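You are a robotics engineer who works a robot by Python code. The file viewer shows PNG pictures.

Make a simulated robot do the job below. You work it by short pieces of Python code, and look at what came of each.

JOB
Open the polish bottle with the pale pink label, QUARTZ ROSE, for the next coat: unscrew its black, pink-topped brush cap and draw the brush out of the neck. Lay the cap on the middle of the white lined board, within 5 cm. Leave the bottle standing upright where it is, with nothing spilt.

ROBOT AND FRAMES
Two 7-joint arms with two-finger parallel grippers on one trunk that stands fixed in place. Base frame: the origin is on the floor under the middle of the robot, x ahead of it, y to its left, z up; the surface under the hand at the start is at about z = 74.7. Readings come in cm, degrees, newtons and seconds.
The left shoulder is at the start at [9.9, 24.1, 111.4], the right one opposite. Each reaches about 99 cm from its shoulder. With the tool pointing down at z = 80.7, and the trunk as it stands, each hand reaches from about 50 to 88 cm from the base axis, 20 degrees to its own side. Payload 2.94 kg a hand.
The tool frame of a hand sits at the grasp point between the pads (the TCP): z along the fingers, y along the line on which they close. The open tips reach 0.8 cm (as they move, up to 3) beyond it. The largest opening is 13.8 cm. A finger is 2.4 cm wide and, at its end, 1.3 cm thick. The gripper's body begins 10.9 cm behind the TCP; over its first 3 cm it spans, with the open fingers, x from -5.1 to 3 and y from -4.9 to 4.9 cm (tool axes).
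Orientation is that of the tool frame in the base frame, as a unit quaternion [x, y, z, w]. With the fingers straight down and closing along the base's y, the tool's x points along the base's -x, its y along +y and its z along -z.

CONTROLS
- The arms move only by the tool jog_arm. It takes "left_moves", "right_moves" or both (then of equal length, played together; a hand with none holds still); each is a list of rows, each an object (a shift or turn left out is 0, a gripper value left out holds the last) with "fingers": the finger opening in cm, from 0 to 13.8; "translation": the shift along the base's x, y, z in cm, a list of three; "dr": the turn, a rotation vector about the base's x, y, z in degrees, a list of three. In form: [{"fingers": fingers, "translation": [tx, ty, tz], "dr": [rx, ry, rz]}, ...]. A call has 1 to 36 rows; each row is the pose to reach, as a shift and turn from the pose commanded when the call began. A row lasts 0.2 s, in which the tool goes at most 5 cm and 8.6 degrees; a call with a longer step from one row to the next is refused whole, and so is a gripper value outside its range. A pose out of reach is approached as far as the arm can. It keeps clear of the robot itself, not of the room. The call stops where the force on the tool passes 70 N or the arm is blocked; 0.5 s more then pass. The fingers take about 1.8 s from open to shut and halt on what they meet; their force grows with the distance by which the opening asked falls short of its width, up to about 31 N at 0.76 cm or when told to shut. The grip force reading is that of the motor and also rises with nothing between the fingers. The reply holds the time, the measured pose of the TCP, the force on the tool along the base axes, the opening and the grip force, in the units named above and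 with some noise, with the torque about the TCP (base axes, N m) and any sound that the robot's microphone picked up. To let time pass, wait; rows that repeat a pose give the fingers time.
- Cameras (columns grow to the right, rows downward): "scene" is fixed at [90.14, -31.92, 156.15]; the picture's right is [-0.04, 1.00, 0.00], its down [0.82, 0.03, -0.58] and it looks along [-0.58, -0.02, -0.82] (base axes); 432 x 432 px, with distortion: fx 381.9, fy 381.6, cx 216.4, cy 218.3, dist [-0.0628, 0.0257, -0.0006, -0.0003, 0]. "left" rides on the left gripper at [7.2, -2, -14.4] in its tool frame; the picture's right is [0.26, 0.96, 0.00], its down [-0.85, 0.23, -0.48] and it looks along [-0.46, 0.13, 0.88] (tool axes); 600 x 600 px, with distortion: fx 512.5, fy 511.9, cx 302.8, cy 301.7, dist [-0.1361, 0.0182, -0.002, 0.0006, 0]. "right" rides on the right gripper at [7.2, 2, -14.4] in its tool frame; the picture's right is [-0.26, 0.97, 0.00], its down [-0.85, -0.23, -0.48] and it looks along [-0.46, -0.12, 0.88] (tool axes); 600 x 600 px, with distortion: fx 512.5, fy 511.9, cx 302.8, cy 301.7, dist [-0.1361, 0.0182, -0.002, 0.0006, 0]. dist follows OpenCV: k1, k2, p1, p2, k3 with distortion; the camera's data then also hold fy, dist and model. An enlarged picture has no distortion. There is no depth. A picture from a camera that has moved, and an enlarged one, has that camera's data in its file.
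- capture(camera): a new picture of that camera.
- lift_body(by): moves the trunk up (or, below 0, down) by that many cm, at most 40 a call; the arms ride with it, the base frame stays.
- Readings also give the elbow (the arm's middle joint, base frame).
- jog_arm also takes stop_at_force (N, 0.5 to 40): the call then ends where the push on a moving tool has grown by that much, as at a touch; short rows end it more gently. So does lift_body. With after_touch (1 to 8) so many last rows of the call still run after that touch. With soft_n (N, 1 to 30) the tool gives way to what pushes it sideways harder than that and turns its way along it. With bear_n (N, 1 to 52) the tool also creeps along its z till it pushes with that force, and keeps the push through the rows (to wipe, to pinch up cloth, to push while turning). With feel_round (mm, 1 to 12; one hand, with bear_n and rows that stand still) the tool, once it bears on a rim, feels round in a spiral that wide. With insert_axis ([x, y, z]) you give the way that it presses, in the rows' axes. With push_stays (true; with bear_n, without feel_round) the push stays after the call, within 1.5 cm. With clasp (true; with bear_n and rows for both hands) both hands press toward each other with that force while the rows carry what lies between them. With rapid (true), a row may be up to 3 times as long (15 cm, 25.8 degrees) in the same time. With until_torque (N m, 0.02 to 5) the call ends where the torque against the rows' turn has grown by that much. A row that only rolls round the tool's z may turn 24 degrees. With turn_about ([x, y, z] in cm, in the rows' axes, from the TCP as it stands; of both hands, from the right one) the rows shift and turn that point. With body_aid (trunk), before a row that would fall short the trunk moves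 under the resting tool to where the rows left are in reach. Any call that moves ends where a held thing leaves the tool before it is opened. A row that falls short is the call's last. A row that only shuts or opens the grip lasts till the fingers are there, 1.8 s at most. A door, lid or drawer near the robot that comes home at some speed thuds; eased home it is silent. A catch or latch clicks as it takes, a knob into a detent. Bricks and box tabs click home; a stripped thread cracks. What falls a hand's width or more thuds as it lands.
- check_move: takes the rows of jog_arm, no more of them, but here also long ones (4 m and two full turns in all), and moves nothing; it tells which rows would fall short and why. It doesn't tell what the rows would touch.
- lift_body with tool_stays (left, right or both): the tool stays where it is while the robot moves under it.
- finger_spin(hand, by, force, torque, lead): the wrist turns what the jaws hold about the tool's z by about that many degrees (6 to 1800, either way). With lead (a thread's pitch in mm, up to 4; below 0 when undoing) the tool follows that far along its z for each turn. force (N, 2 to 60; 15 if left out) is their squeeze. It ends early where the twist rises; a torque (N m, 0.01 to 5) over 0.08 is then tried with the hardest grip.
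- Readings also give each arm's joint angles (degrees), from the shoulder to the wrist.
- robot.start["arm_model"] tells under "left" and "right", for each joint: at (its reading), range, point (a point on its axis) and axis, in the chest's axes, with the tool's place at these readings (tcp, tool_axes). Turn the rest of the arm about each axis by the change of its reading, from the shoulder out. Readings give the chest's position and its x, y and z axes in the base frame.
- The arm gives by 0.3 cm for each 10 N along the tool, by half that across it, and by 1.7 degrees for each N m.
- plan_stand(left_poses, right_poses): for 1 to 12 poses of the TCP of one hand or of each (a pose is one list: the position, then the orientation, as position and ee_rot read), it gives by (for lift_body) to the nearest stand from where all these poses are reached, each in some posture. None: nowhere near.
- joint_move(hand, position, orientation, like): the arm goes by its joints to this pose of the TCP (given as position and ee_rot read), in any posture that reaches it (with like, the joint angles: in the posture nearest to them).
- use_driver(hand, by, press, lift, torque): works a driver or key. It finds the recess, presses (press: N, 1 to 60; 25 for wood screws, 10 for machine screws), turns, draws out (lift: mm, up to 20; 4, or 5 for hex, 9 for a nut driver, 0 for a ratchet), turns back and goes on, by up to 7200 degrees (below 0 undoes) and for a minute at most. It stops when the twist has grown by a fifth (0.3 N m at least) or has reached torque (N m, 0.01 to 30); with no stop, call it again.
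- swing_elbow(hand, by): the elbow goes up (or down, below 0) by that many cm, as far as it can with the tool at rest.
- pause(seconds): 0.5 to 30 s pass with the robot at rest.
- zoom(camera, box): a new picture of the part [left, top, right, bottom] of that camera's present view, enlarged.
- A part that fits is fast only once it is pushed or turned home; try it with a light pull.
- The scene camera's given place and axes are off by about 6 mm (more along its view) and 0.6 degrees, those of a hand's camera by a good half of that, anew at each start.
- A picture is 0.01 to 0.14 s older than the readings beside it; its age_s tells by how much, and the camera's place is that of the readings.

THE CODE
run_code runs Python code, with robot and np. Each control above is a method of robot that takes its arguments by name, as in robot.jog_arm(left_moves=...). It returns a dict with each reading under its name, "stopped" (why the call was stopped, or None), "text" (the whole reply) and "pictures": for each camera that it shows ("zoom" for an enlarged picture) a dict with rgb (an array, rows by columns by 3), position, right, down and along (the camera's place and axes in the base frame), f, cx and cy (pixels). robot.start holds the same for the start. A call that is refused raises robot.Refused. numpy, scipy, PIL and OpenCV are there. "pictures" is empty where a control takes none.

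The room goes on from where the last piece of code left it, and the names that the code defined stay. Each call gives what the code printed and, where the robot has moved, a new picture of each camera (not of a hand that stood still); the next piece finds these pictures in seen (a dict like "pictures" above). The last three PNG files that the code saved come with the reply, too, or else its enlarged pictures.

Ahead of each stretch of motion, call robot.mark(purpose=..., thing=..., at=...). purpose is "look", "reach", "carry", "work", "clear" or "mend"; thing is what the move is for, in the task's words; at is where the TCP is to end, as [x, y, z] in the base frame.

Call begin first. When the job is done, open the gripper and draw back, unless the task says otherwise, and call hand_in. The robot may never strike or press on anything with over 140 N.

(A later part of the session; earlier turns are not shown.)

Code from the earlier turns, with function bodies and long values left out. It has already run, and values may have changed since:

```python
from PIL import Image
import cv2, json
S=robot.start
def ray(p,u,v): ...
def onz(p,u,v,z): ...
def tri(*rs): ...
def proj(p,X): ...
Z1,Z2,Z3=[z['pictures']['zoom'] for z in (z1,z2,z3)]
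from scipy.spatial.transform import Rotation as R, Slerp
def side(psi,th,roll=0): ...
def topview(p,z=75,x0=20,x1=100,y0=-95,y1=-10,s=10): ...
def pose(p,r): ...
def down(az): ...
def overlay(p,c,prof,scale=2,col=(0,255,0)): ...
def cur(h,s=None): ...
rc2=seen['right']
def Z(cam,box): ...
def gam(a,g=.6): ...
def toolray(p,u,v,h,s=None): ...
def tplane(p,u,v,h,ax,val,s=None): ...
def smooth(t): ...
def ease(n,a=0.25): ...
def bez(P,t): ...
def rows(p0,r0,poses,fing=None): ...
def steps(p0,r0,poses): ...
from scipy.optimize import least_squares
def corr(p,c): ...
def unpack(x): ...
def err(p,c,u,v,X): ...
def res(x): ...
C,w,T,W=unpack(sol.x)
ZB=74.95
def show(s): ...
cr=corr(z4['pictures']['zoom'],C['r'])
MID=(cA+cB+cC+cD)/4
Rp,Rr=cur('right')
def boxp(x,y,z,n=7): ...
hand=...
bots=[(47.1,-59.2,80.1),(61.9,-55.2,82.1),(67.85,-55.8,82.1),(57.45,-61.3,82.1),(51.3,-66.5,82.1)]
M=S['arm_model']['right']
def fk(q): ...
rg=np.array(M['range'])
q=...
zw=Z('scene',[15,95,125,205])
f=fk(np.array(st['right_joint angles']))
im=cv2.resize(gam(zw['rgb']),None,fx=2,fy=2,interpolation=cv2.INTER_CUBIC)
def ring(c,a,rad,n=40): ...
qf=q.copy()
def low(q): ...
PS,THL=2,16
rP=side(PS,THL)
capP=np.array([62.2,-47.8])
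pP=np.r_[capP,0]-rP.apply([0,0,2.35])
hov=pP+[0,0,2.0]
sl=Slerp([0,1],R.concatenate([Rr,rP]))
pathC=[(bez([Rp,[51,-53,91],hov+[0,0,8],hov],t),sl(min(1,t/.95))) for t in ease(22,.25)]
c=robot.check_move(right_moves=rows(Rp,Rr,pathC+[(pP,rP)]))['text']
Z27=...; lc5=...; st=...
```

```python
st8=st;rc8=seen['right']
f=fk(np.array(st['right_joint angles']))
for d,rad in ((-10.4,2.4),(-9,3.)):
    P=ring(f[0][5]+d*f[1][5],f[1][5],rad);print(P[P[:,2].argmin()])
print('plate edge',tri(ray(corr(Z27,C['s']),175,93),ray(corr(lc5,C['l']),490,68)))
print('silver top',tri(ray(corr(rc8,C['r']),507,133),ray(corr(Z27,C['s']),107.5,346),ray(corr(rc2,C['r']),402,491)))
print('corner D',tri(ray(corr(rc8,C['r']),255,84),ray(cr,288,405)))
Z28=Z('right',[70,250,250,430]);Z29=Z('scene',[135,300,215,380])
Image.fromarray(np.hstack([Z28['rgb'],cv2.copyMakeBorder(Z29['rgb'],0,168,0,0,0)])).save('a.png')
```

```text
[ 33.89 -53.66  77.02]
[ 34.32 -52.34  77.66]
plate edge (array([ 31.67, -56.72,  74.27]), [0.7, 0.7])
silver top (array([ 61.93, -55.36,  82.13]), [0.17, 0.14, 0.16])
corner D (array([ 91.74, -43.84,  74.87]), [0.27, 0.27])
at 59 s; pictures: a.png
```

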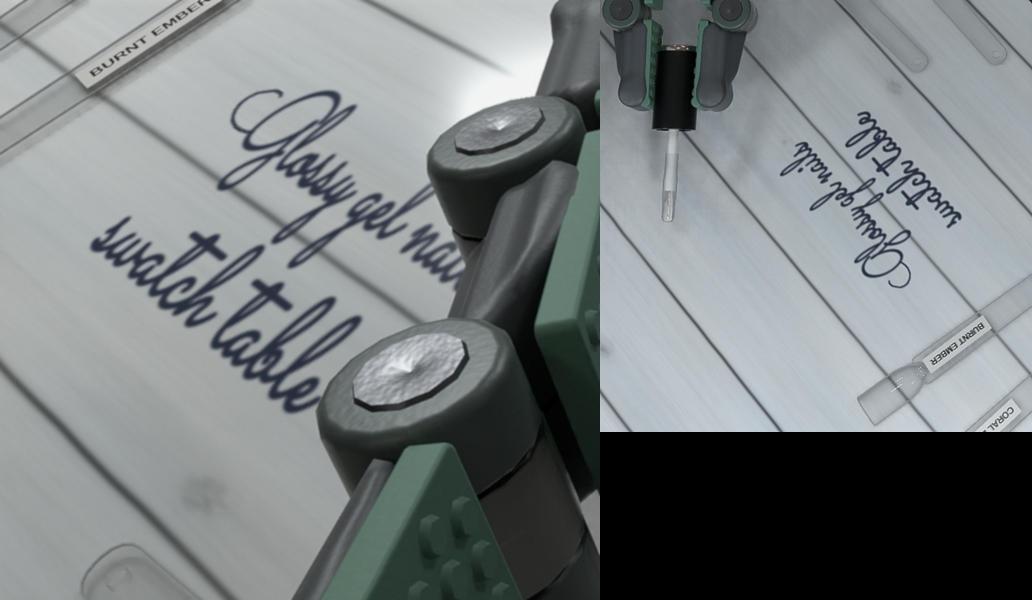

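```python
print('board',tri(ray(corr(Z28,C['r']),282,92),ray(corr(Z29,C['s']),290,286)),tri(ray(corr(Z28,C['r']),131,219),ray(corr(Z29,C['s']),347,229)),tri(ray(corr(Z28,C['r']),290,265),ray(corr(Z29,C['s']),265,181)))
Rp,Rr=cur('right');qn=np.array(st['right_joint angles']);print(fk(qn)[2],Rp)
def low(q):
    f=fk(q);P=np.vstack([ring(f[0][5]+d*f[1][5],f[1][5],rad) for d,rad in ((-10.4,2.4),(-9,3.))]);return P[P[:,2].argmin()]
for cp in ((62.2,-47.8),(62.2,-47.3)):
 for ps in (2,5,7,9):
  r=side(ps,16);p=np.r_[cp,0]-r.apply([0,0,2.35]);p[2]=pP[2]
  P=p+r.apply(np.c_[hand[:,0],np.clip(hand[:,1],-5.2,5.2),hand[:,2]]);b=bots[0]
  cl=np.hypot(np.maximum(0,np.hypot(P[:,0]-b[0],P[:,1]-b[1])-1.5),np.maximum(0,P[:,2]-b[2])).min()
  for j3 in (-146.5,-138):
    o=least_squares(lambda q:np.r_[fk(q)[2]-p,(fk(q)[3]*r.inv()).as_rotvec(degrees=True),.1*(q[2]-j3)],qn,max_nfev=40)
    print(cp,ps,o.x,low(o.x),round(cl,1))
```

```text
board (array([ 68.25, -38.93,  74.99]), [0.25, 0.25]) (array([ 65.93, -36.82,  74.99]), [0.24, 0.24]) (array([ 64.09, -40.13,  75.14]), [0.05, 0.05])
[ 59.95 -47.8   79.25] [ 59.88 -47.7   79.23]
(62.2, -47.8) 2 [ 125.8   133.22 -146.5   125.66  -59.45  -21.99  -39.03] [ 34.06 -55.46  76.17] 4.2
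(62.2, -47.8) 2 [ 114.39  128.99 -138.    125.79  -63.02  -26.08  -30.88] [ 34.3  -56.54  77.16] 4.2
(62.2, -47.8) 5 [ 130.51  136.53 -146.5   122.52  -69.24  -13.83  -31.33] [ 34.75 -57.93  77.1 ] 3.3
(62.2, -47.8) 5 [ 117.93  130.93 -138.    122.8   -73.42  -19.82  -21.64] [ 35.21 -57.5   78.38] 3.3
(62.2, -47.8) 7 [ 137.28  141.21 -146.5   120.11  -81.6    -4.71  -21.71] [ 35.54 -58.43  78.37] 2.8
(62.2, -47.8) 7 [ 121.59  132.67 -138.    120.8   -83.61  -14.87  -12.32] [ 35.95 -59.26  79.59] 2.8
(62.2, -47.8) 9 [ 158.4   161.4  -146.5   117.46  -89.18   21.41  -28.97] [ 35.6  -60.1   77.41] 2.2
(62.2, -47.8) 9 [ 175.49  180.95 -138.    116.82 -100.59   46.72  -33.32] [ 35.38 -59.58  76.84] 2.2
(62.2, -47.3) 2 [ 125.05  132.42 -146.5   126.47  -58.43  -23.39  -39.82] [ 34.04 -54.85  76.08] 4.7
(62.2, -47.3) 2 [ 113.84  128.43 -138.    126.61  -61.71  -27.21  -32.19] [ 34.26 -55.88  76.99] 4.7
(62.2, -47.3) 5 [ 129.31  135.48 -146.5   123.4   -67.49  -15.62  -32.7 ] [ 34.69 -57.26  76.92] 3.8
(62.2, -47.3) 5 [ 117.13  130.31 -138.    123.65  -71.42  -21.08  -23.6 ] [ 35.13 -56.8   78.14] 3.8
(62.2, -47.3) 7 [ 134.45  138.93 -146.5   121.11  -77.55   -8.27  -24.62] [ 35.41 -59.15  78.01] 3.3
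(62.2, -47.3) 7 [ 120.36  131.87 -138.    121.65  -80.58  -16.44  -15.23] [ 35.82 -58.52  79.2 ] 3.3
(62.2, -47.3) 9 [ 158.61  161.53 -146.5   118.15  -91.24   21.62  -26.88] [ 35.7  -59.84  77.69] 2.7
(62.2, -47.3) 9 [ 175.91  181.65 -138.    117.54 -101.67   47.29  -32.7 ] [ 35.41 -59.15  76.92] 2.7
at 59 s; pictures: none, as the robot has not moved
```

```python
rP=side(4.5,16);pP=np.r_[62.2,-47.7,0]-rP.apply([0,0,2.35]);pP[2]=77.28
sl=Slerp([0,1],R.concatenate([Rr,rP]))
path=[(Rp+(pP-Rp)*t,sl(min(1,t*1.3))) for t in ease(7,.35)]
robot.mark(purpose='carry',thing='brush cap to the middle of the white lined board',at=[float(x) for x in pP])
st=robot.jog_arm(right_moves=rows(Rp,Rr,path),stop_at_force=2.5);show(st)
Rp,Rr=cur('right');print(pP,low(np.array(st['right_joint angles'])),'brush',Rp+Rr.apply([0,0,7.5]),'cap',Rp+Rr.apply([0,0,2.35]),'box',Rp+Rr.apply([-5.1,0,-10.9]),'tip',Rp+Rr.apply([-1.2,0,3.05]))
Z30=Z('scene',[110,280,190,360]);Z31=Z('right',[200,170,400,370]);Z32=Z('left',[180,0,560,200])
Image.fromarray(gam(np.hstack([Z31['rgb'],cv2.resize(Z30['rgb'],(600,600))]),.7)).save('a.png')
Image.fromarray(Z32['rgb']).save('b.png')
```

```text
stopped None
clock: 61.0
left_position: [43.18, -24.04, 89.07]
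left_ee_rot: [0.668, -0.612, 0.313, 0.287]
left_ft_force: [0.2, 0.3, -0.3]
left_torque: [0.0, 0.02, 0.01]
left_finger_gap: 4.76
left_grasp_force: 0.1
left_joint angles: [110.2, 34.4, -59.6, 114.0, -97.6, 54.3, 24.5]
left_elbow: [53.16, 27.82, 100.29]
right_position: [60.1, -48.01, 77.34]
right_ee_rot: [0.797, 0.029, 0.603, -0.024]
right_ft_force: [-0.2, 0.6, 0.6]
right_torque: [0.04, -0.03, -0.01]
right_finger_gap: 1.68
right_grasp_force: 30.7
right_joint angles: [128.5, 135.6, -145.5, 123.1, -68.0, -15.6, -31.5]
right_elbow: [5.07, -59.83, 98.5]
right joints allow a turn about the tool's z of: [200.0, -150.0]
chest position: [11.58, 0.03, 94.43]
[ 59.95 -47.88  77.28] [ 34.74 -57.63  77.09] brush [ 67.3  -47.46  75.3 ] cap [ 62.35 -47.84  76.7 ] box [ 48.26 -48.9   75.39] tip [ 62.7  -47.81  75.36]
at 61 s; pictures: scene, right, a.png, b.png
```

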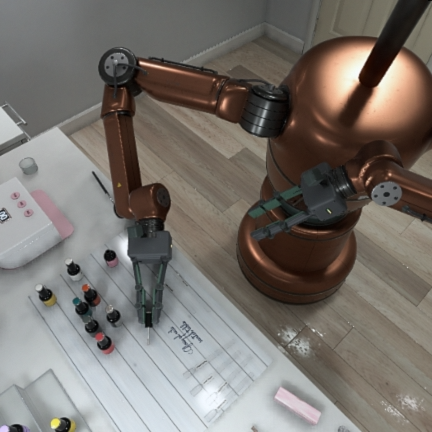

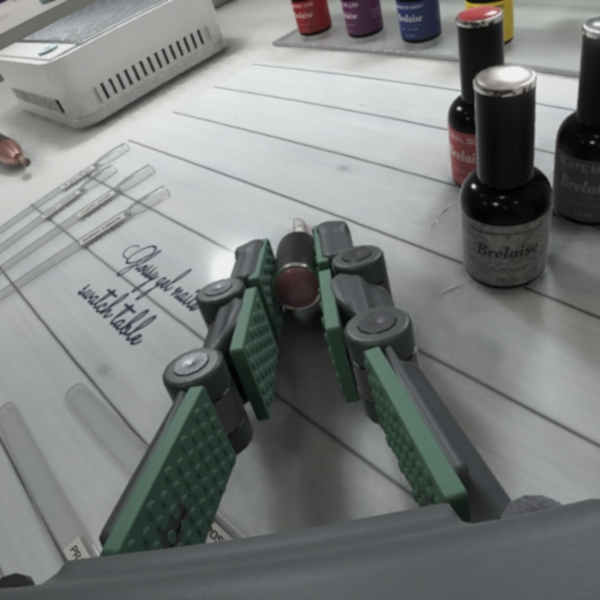

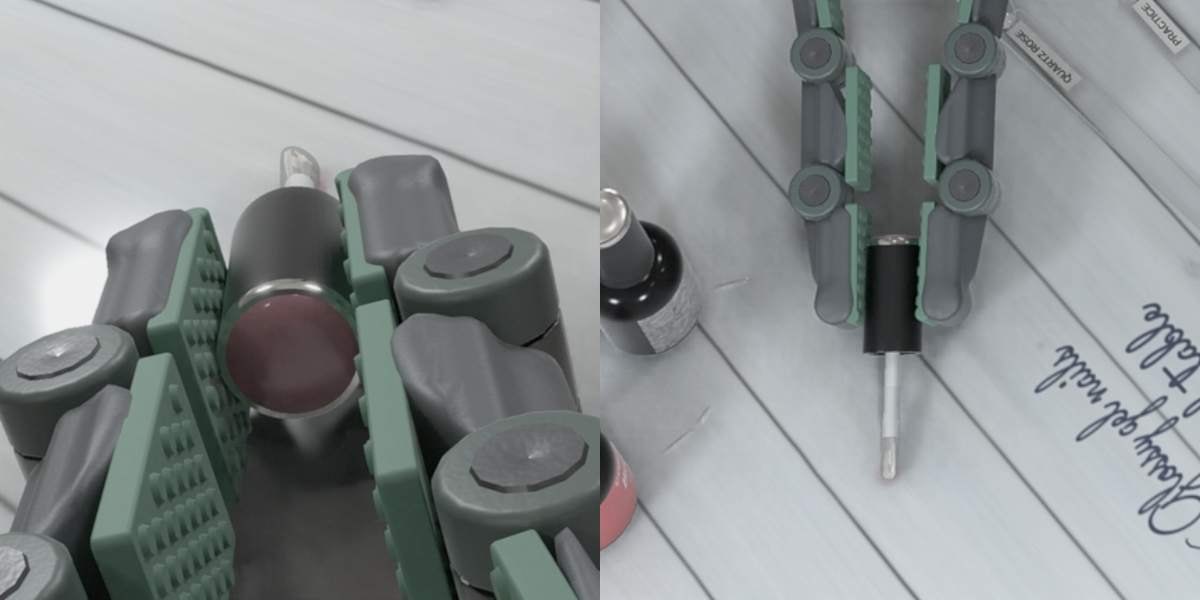

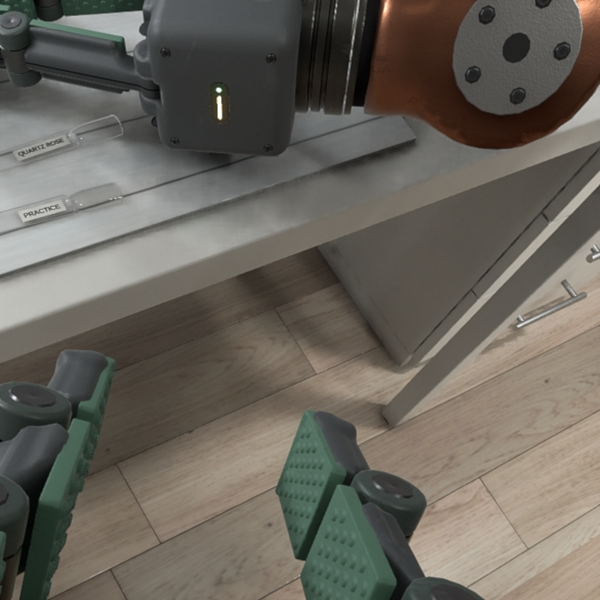

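```python
robot.mark(purpose='clear',thing='brush cap',at=[float(x) for x in Rp])
st=robot.jog_arm(right_moves=[{'fingers':2.15}]);show(st)
Z33=Z('scene',[110,280,190,360]);Z34=Z('right',[200,170,400,370])
Image.fromarray(gam(np.hstack([Z34['rgb'],cv2.resize(Z33['rgb'],(600,600))]),.7)).save('a.png')
```

```text
stopped None
clock: 61.6
left_position: [43.19, -24.04, 89.06]
left_ee_rot: [0.668, -0.612, 0.313, 0.287]
left_ft_force: [0.1, -0.5, 0.7]
left_mean force: [-0.01, -0.14, -0.12]
left_torque: [-0.02, -0.01, -0.02]
left_finger_gap: 4.76
left_grasp_force: 0.0
left_joint angles: [110.2, 34.4, -59.6, 114.0, -97.6, 54.3, 24.5]
left_elbow: [53.16, 27.82, 100.29]
right_position: [60.01, -48.14, 77.15]
right_ee_rot: [0.797, 0.029, 0.603, -0.024]
right_ft_force: [-0.1, 0.2, 0.6]
right_mean force: [0.04, -0.04, -0.08]
right_torque: [-0.02, 0.0, 0.0]
right_finger_gap: 2.12
right_grasp_force: 0.0
right_joint angles: [128.6, 135.5, -145.6, 123.0, -68.2, -15.6, -31.3]
right_elbow: [5.0, -59.75, 98.31]
right joints allow a turn about the tool's z of: [200.0, -150.0]
chest position: [11.59, 0.03, 94.43]
at 62 s; pictures: scene, right, a.png
```

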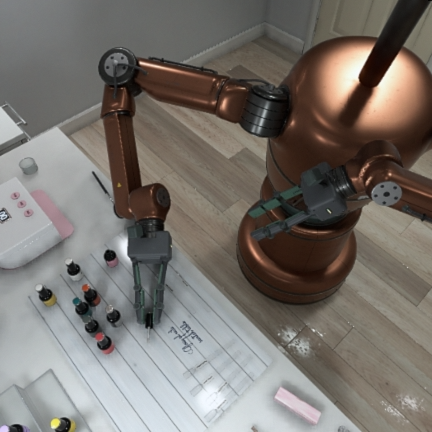

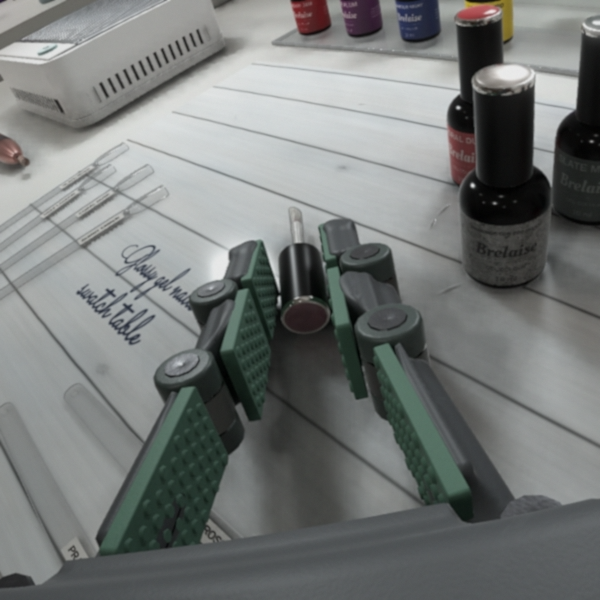

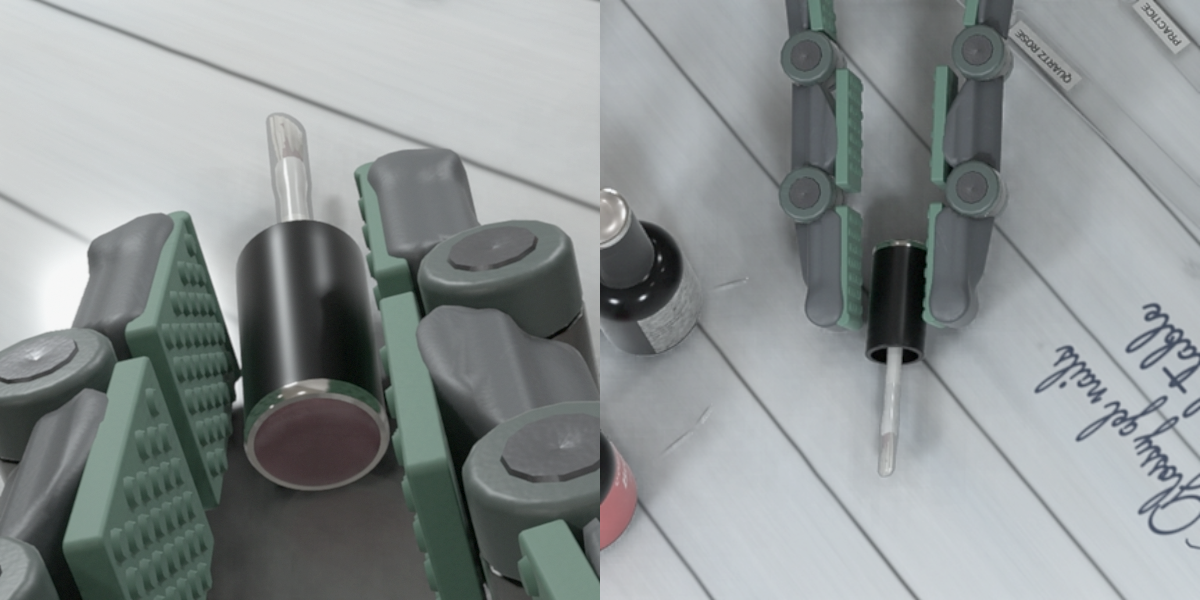

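```python
Z35=Z('right',[200,170,400,370])
a,b=[cv2.cvtColor(z['rgb'][100:500,230:395],cv2.COLOR_RGB2GRAY).astype('f4') for z in (Z34,Z35)]
sh=cv2.phaseCorrelate(a,b)[0];print('shift px',sh)
Rp,Rr=cur('right')
Rend=Rp+[-2,0,12];rE=side(4.5,32);sl=Slerp([0,1],R.concatenate([Rr,rE]))
ts=ease(10,.35)
path=[(bez([Rp,Rp+[-1,0,6],Rend],t),sl(t)) for t in ts]
mv=[{'fingers':3.3}]+rows(Rp,Rr,path,[3.3]*4+[3.7,4.1,4.5,4.9,5.3,5.3])
c=robot.check_move(right_moves=mv)['text'];print(c)
if 'short' not in c and np.hypot(*sh)<2:
    robot.mark(purpose='clear',thing='brush cap',at=[float(x) for x in Rend])
    st=robot.jog_arm(right_moves=mv);show(st)
    Z36=Z('scene',[110,280,190,360]);Z37=Z('scene',[0,180,290,432])
    Image.fromarray(gam(np.hstack([Z33['rgb'],Z36['rgb']]),.7)).save('a.png')
    Image.fromarray(np.hstack([Z3['rgb'],Z37['rgb']])).resize((1728,864),Image.BICUBIC).save('b.png')
```

```text
shift px (-6.501490778987318e-05, -0.0036437399282078786)
every row is in reach
stopped None
clock: 64.4
left_position: [43.19, -24.02, 89.06]
left_ee_rot: [0.668, -0.612, 0.313, 0.287]
left_ft_force: [-0.1, 0.2, -0.2]
left_torque: [0.0, -0.01, -0.01]
left_finger_gap: 4.76
left_grasp_force: 0.0
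left_joint angles: [110.1, 34.4, -59.7, 114.0, -97.7, 54.3, 24.5]
left_elbow: [53.3, 27.7, 100.47]
right_position: [58.07, -48.03, 89.27]
right_ee_rot: [0.874, 0.034, 0.485, -0.019]
right_ft_force: [0.6, 0.0, 0.6]
right_torque: [-0.02, -0.01, 0.02]
right_finger_gap: 5.35
right_grasp_force: 0.0
right_joint angles: [70.8, 142.8, -78.6, 131.0, -26.2, 2.1, -42.5]
right_elbow: [3.77, -53.32, 115.56]
right joints allow a turn about the tool's z of: [290.0, -180.0]
chest position: [11.54, -0.02, 94.51]
at 64 s; pictures: scene, right, a.png, b.png
```

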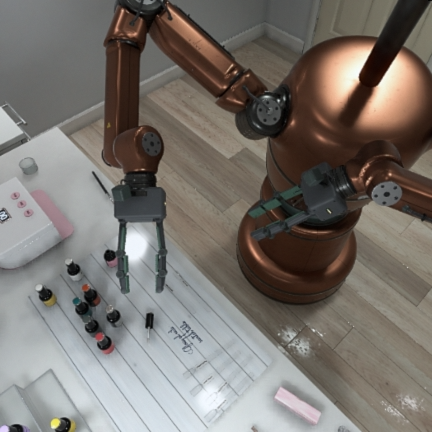

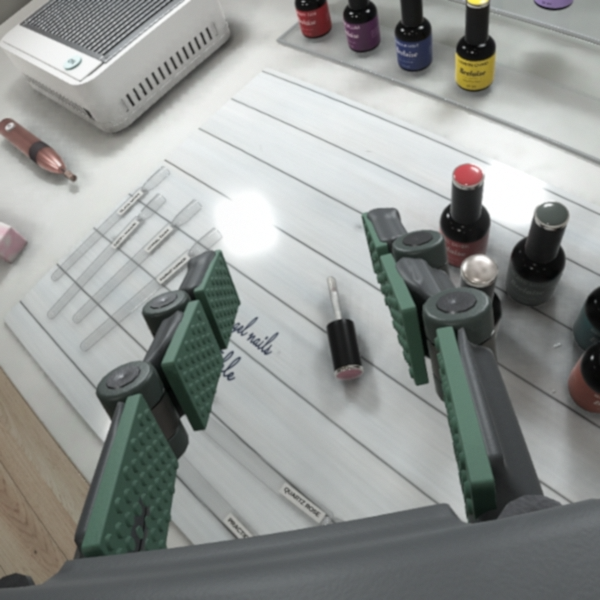

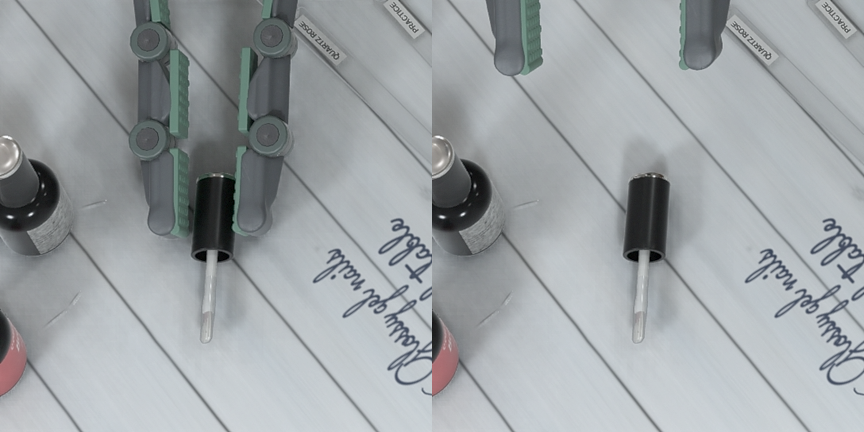

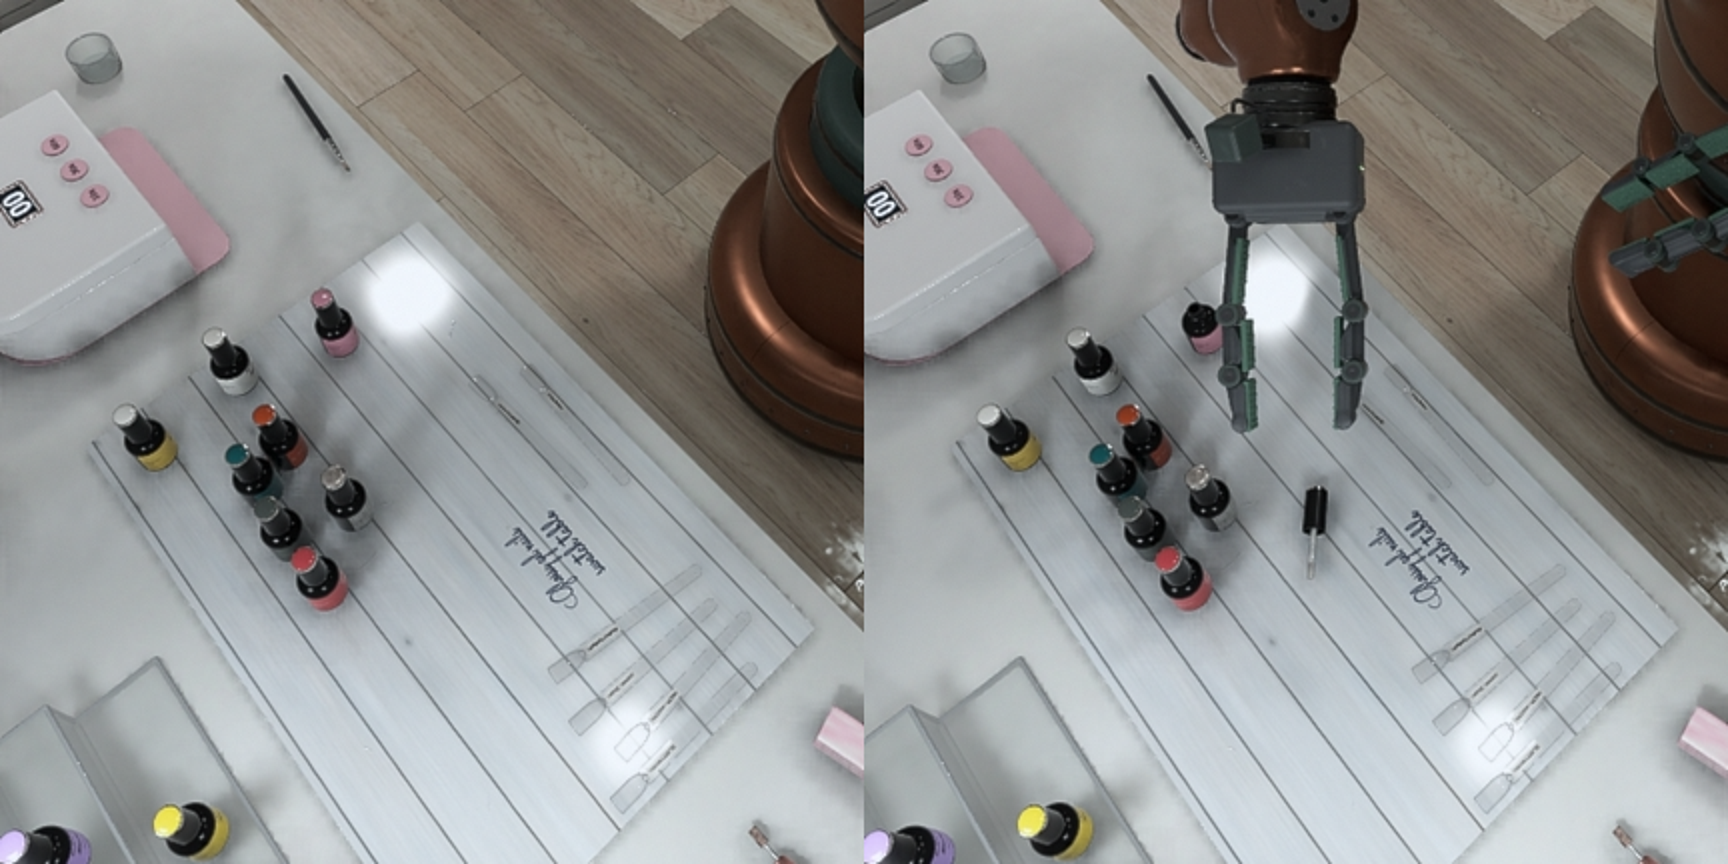

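```python
cp=onz(corr(Z36,C['s']),214,216,75.85);cp2=onz(corr(seen['right'],C['r']),345,349,75.85)
print('cap',cp,cp2,'off middle',np.linalg.norm(cp[:2]-MID[:2]),np.linalg.norm(cp2[:2]-MID[:2]))
Z38=Z('scene',[70,220,150,300])
nk=onz(corr(Z27,C['s']),104.5,191,80.05);print('bottle',nk,np.linalg.norm(nk[:2]-W['cap'][:2]))
Image.fromarray(gam(np.hstack([Z1['rgb'],Z38['rgb']]),.7)).save('a.png')
```

```text
cap [ 61.69 -47.83  75.85] [ 62.   -47.92  75.85] off middle 1.9832885181127327 1.691203023867878
bottle [ 47.27 -59.05  80.05] 0.27859320858360276
at 64 s; pictures: a.png
```

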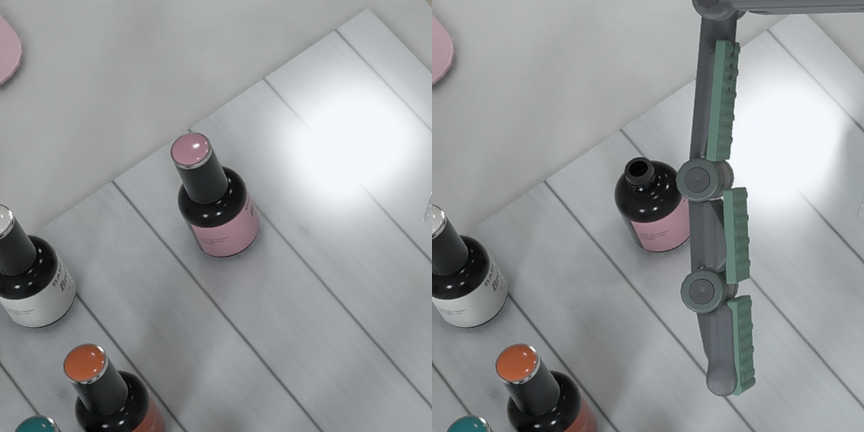

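Request:
hand_in()

```text
Handed in.
```

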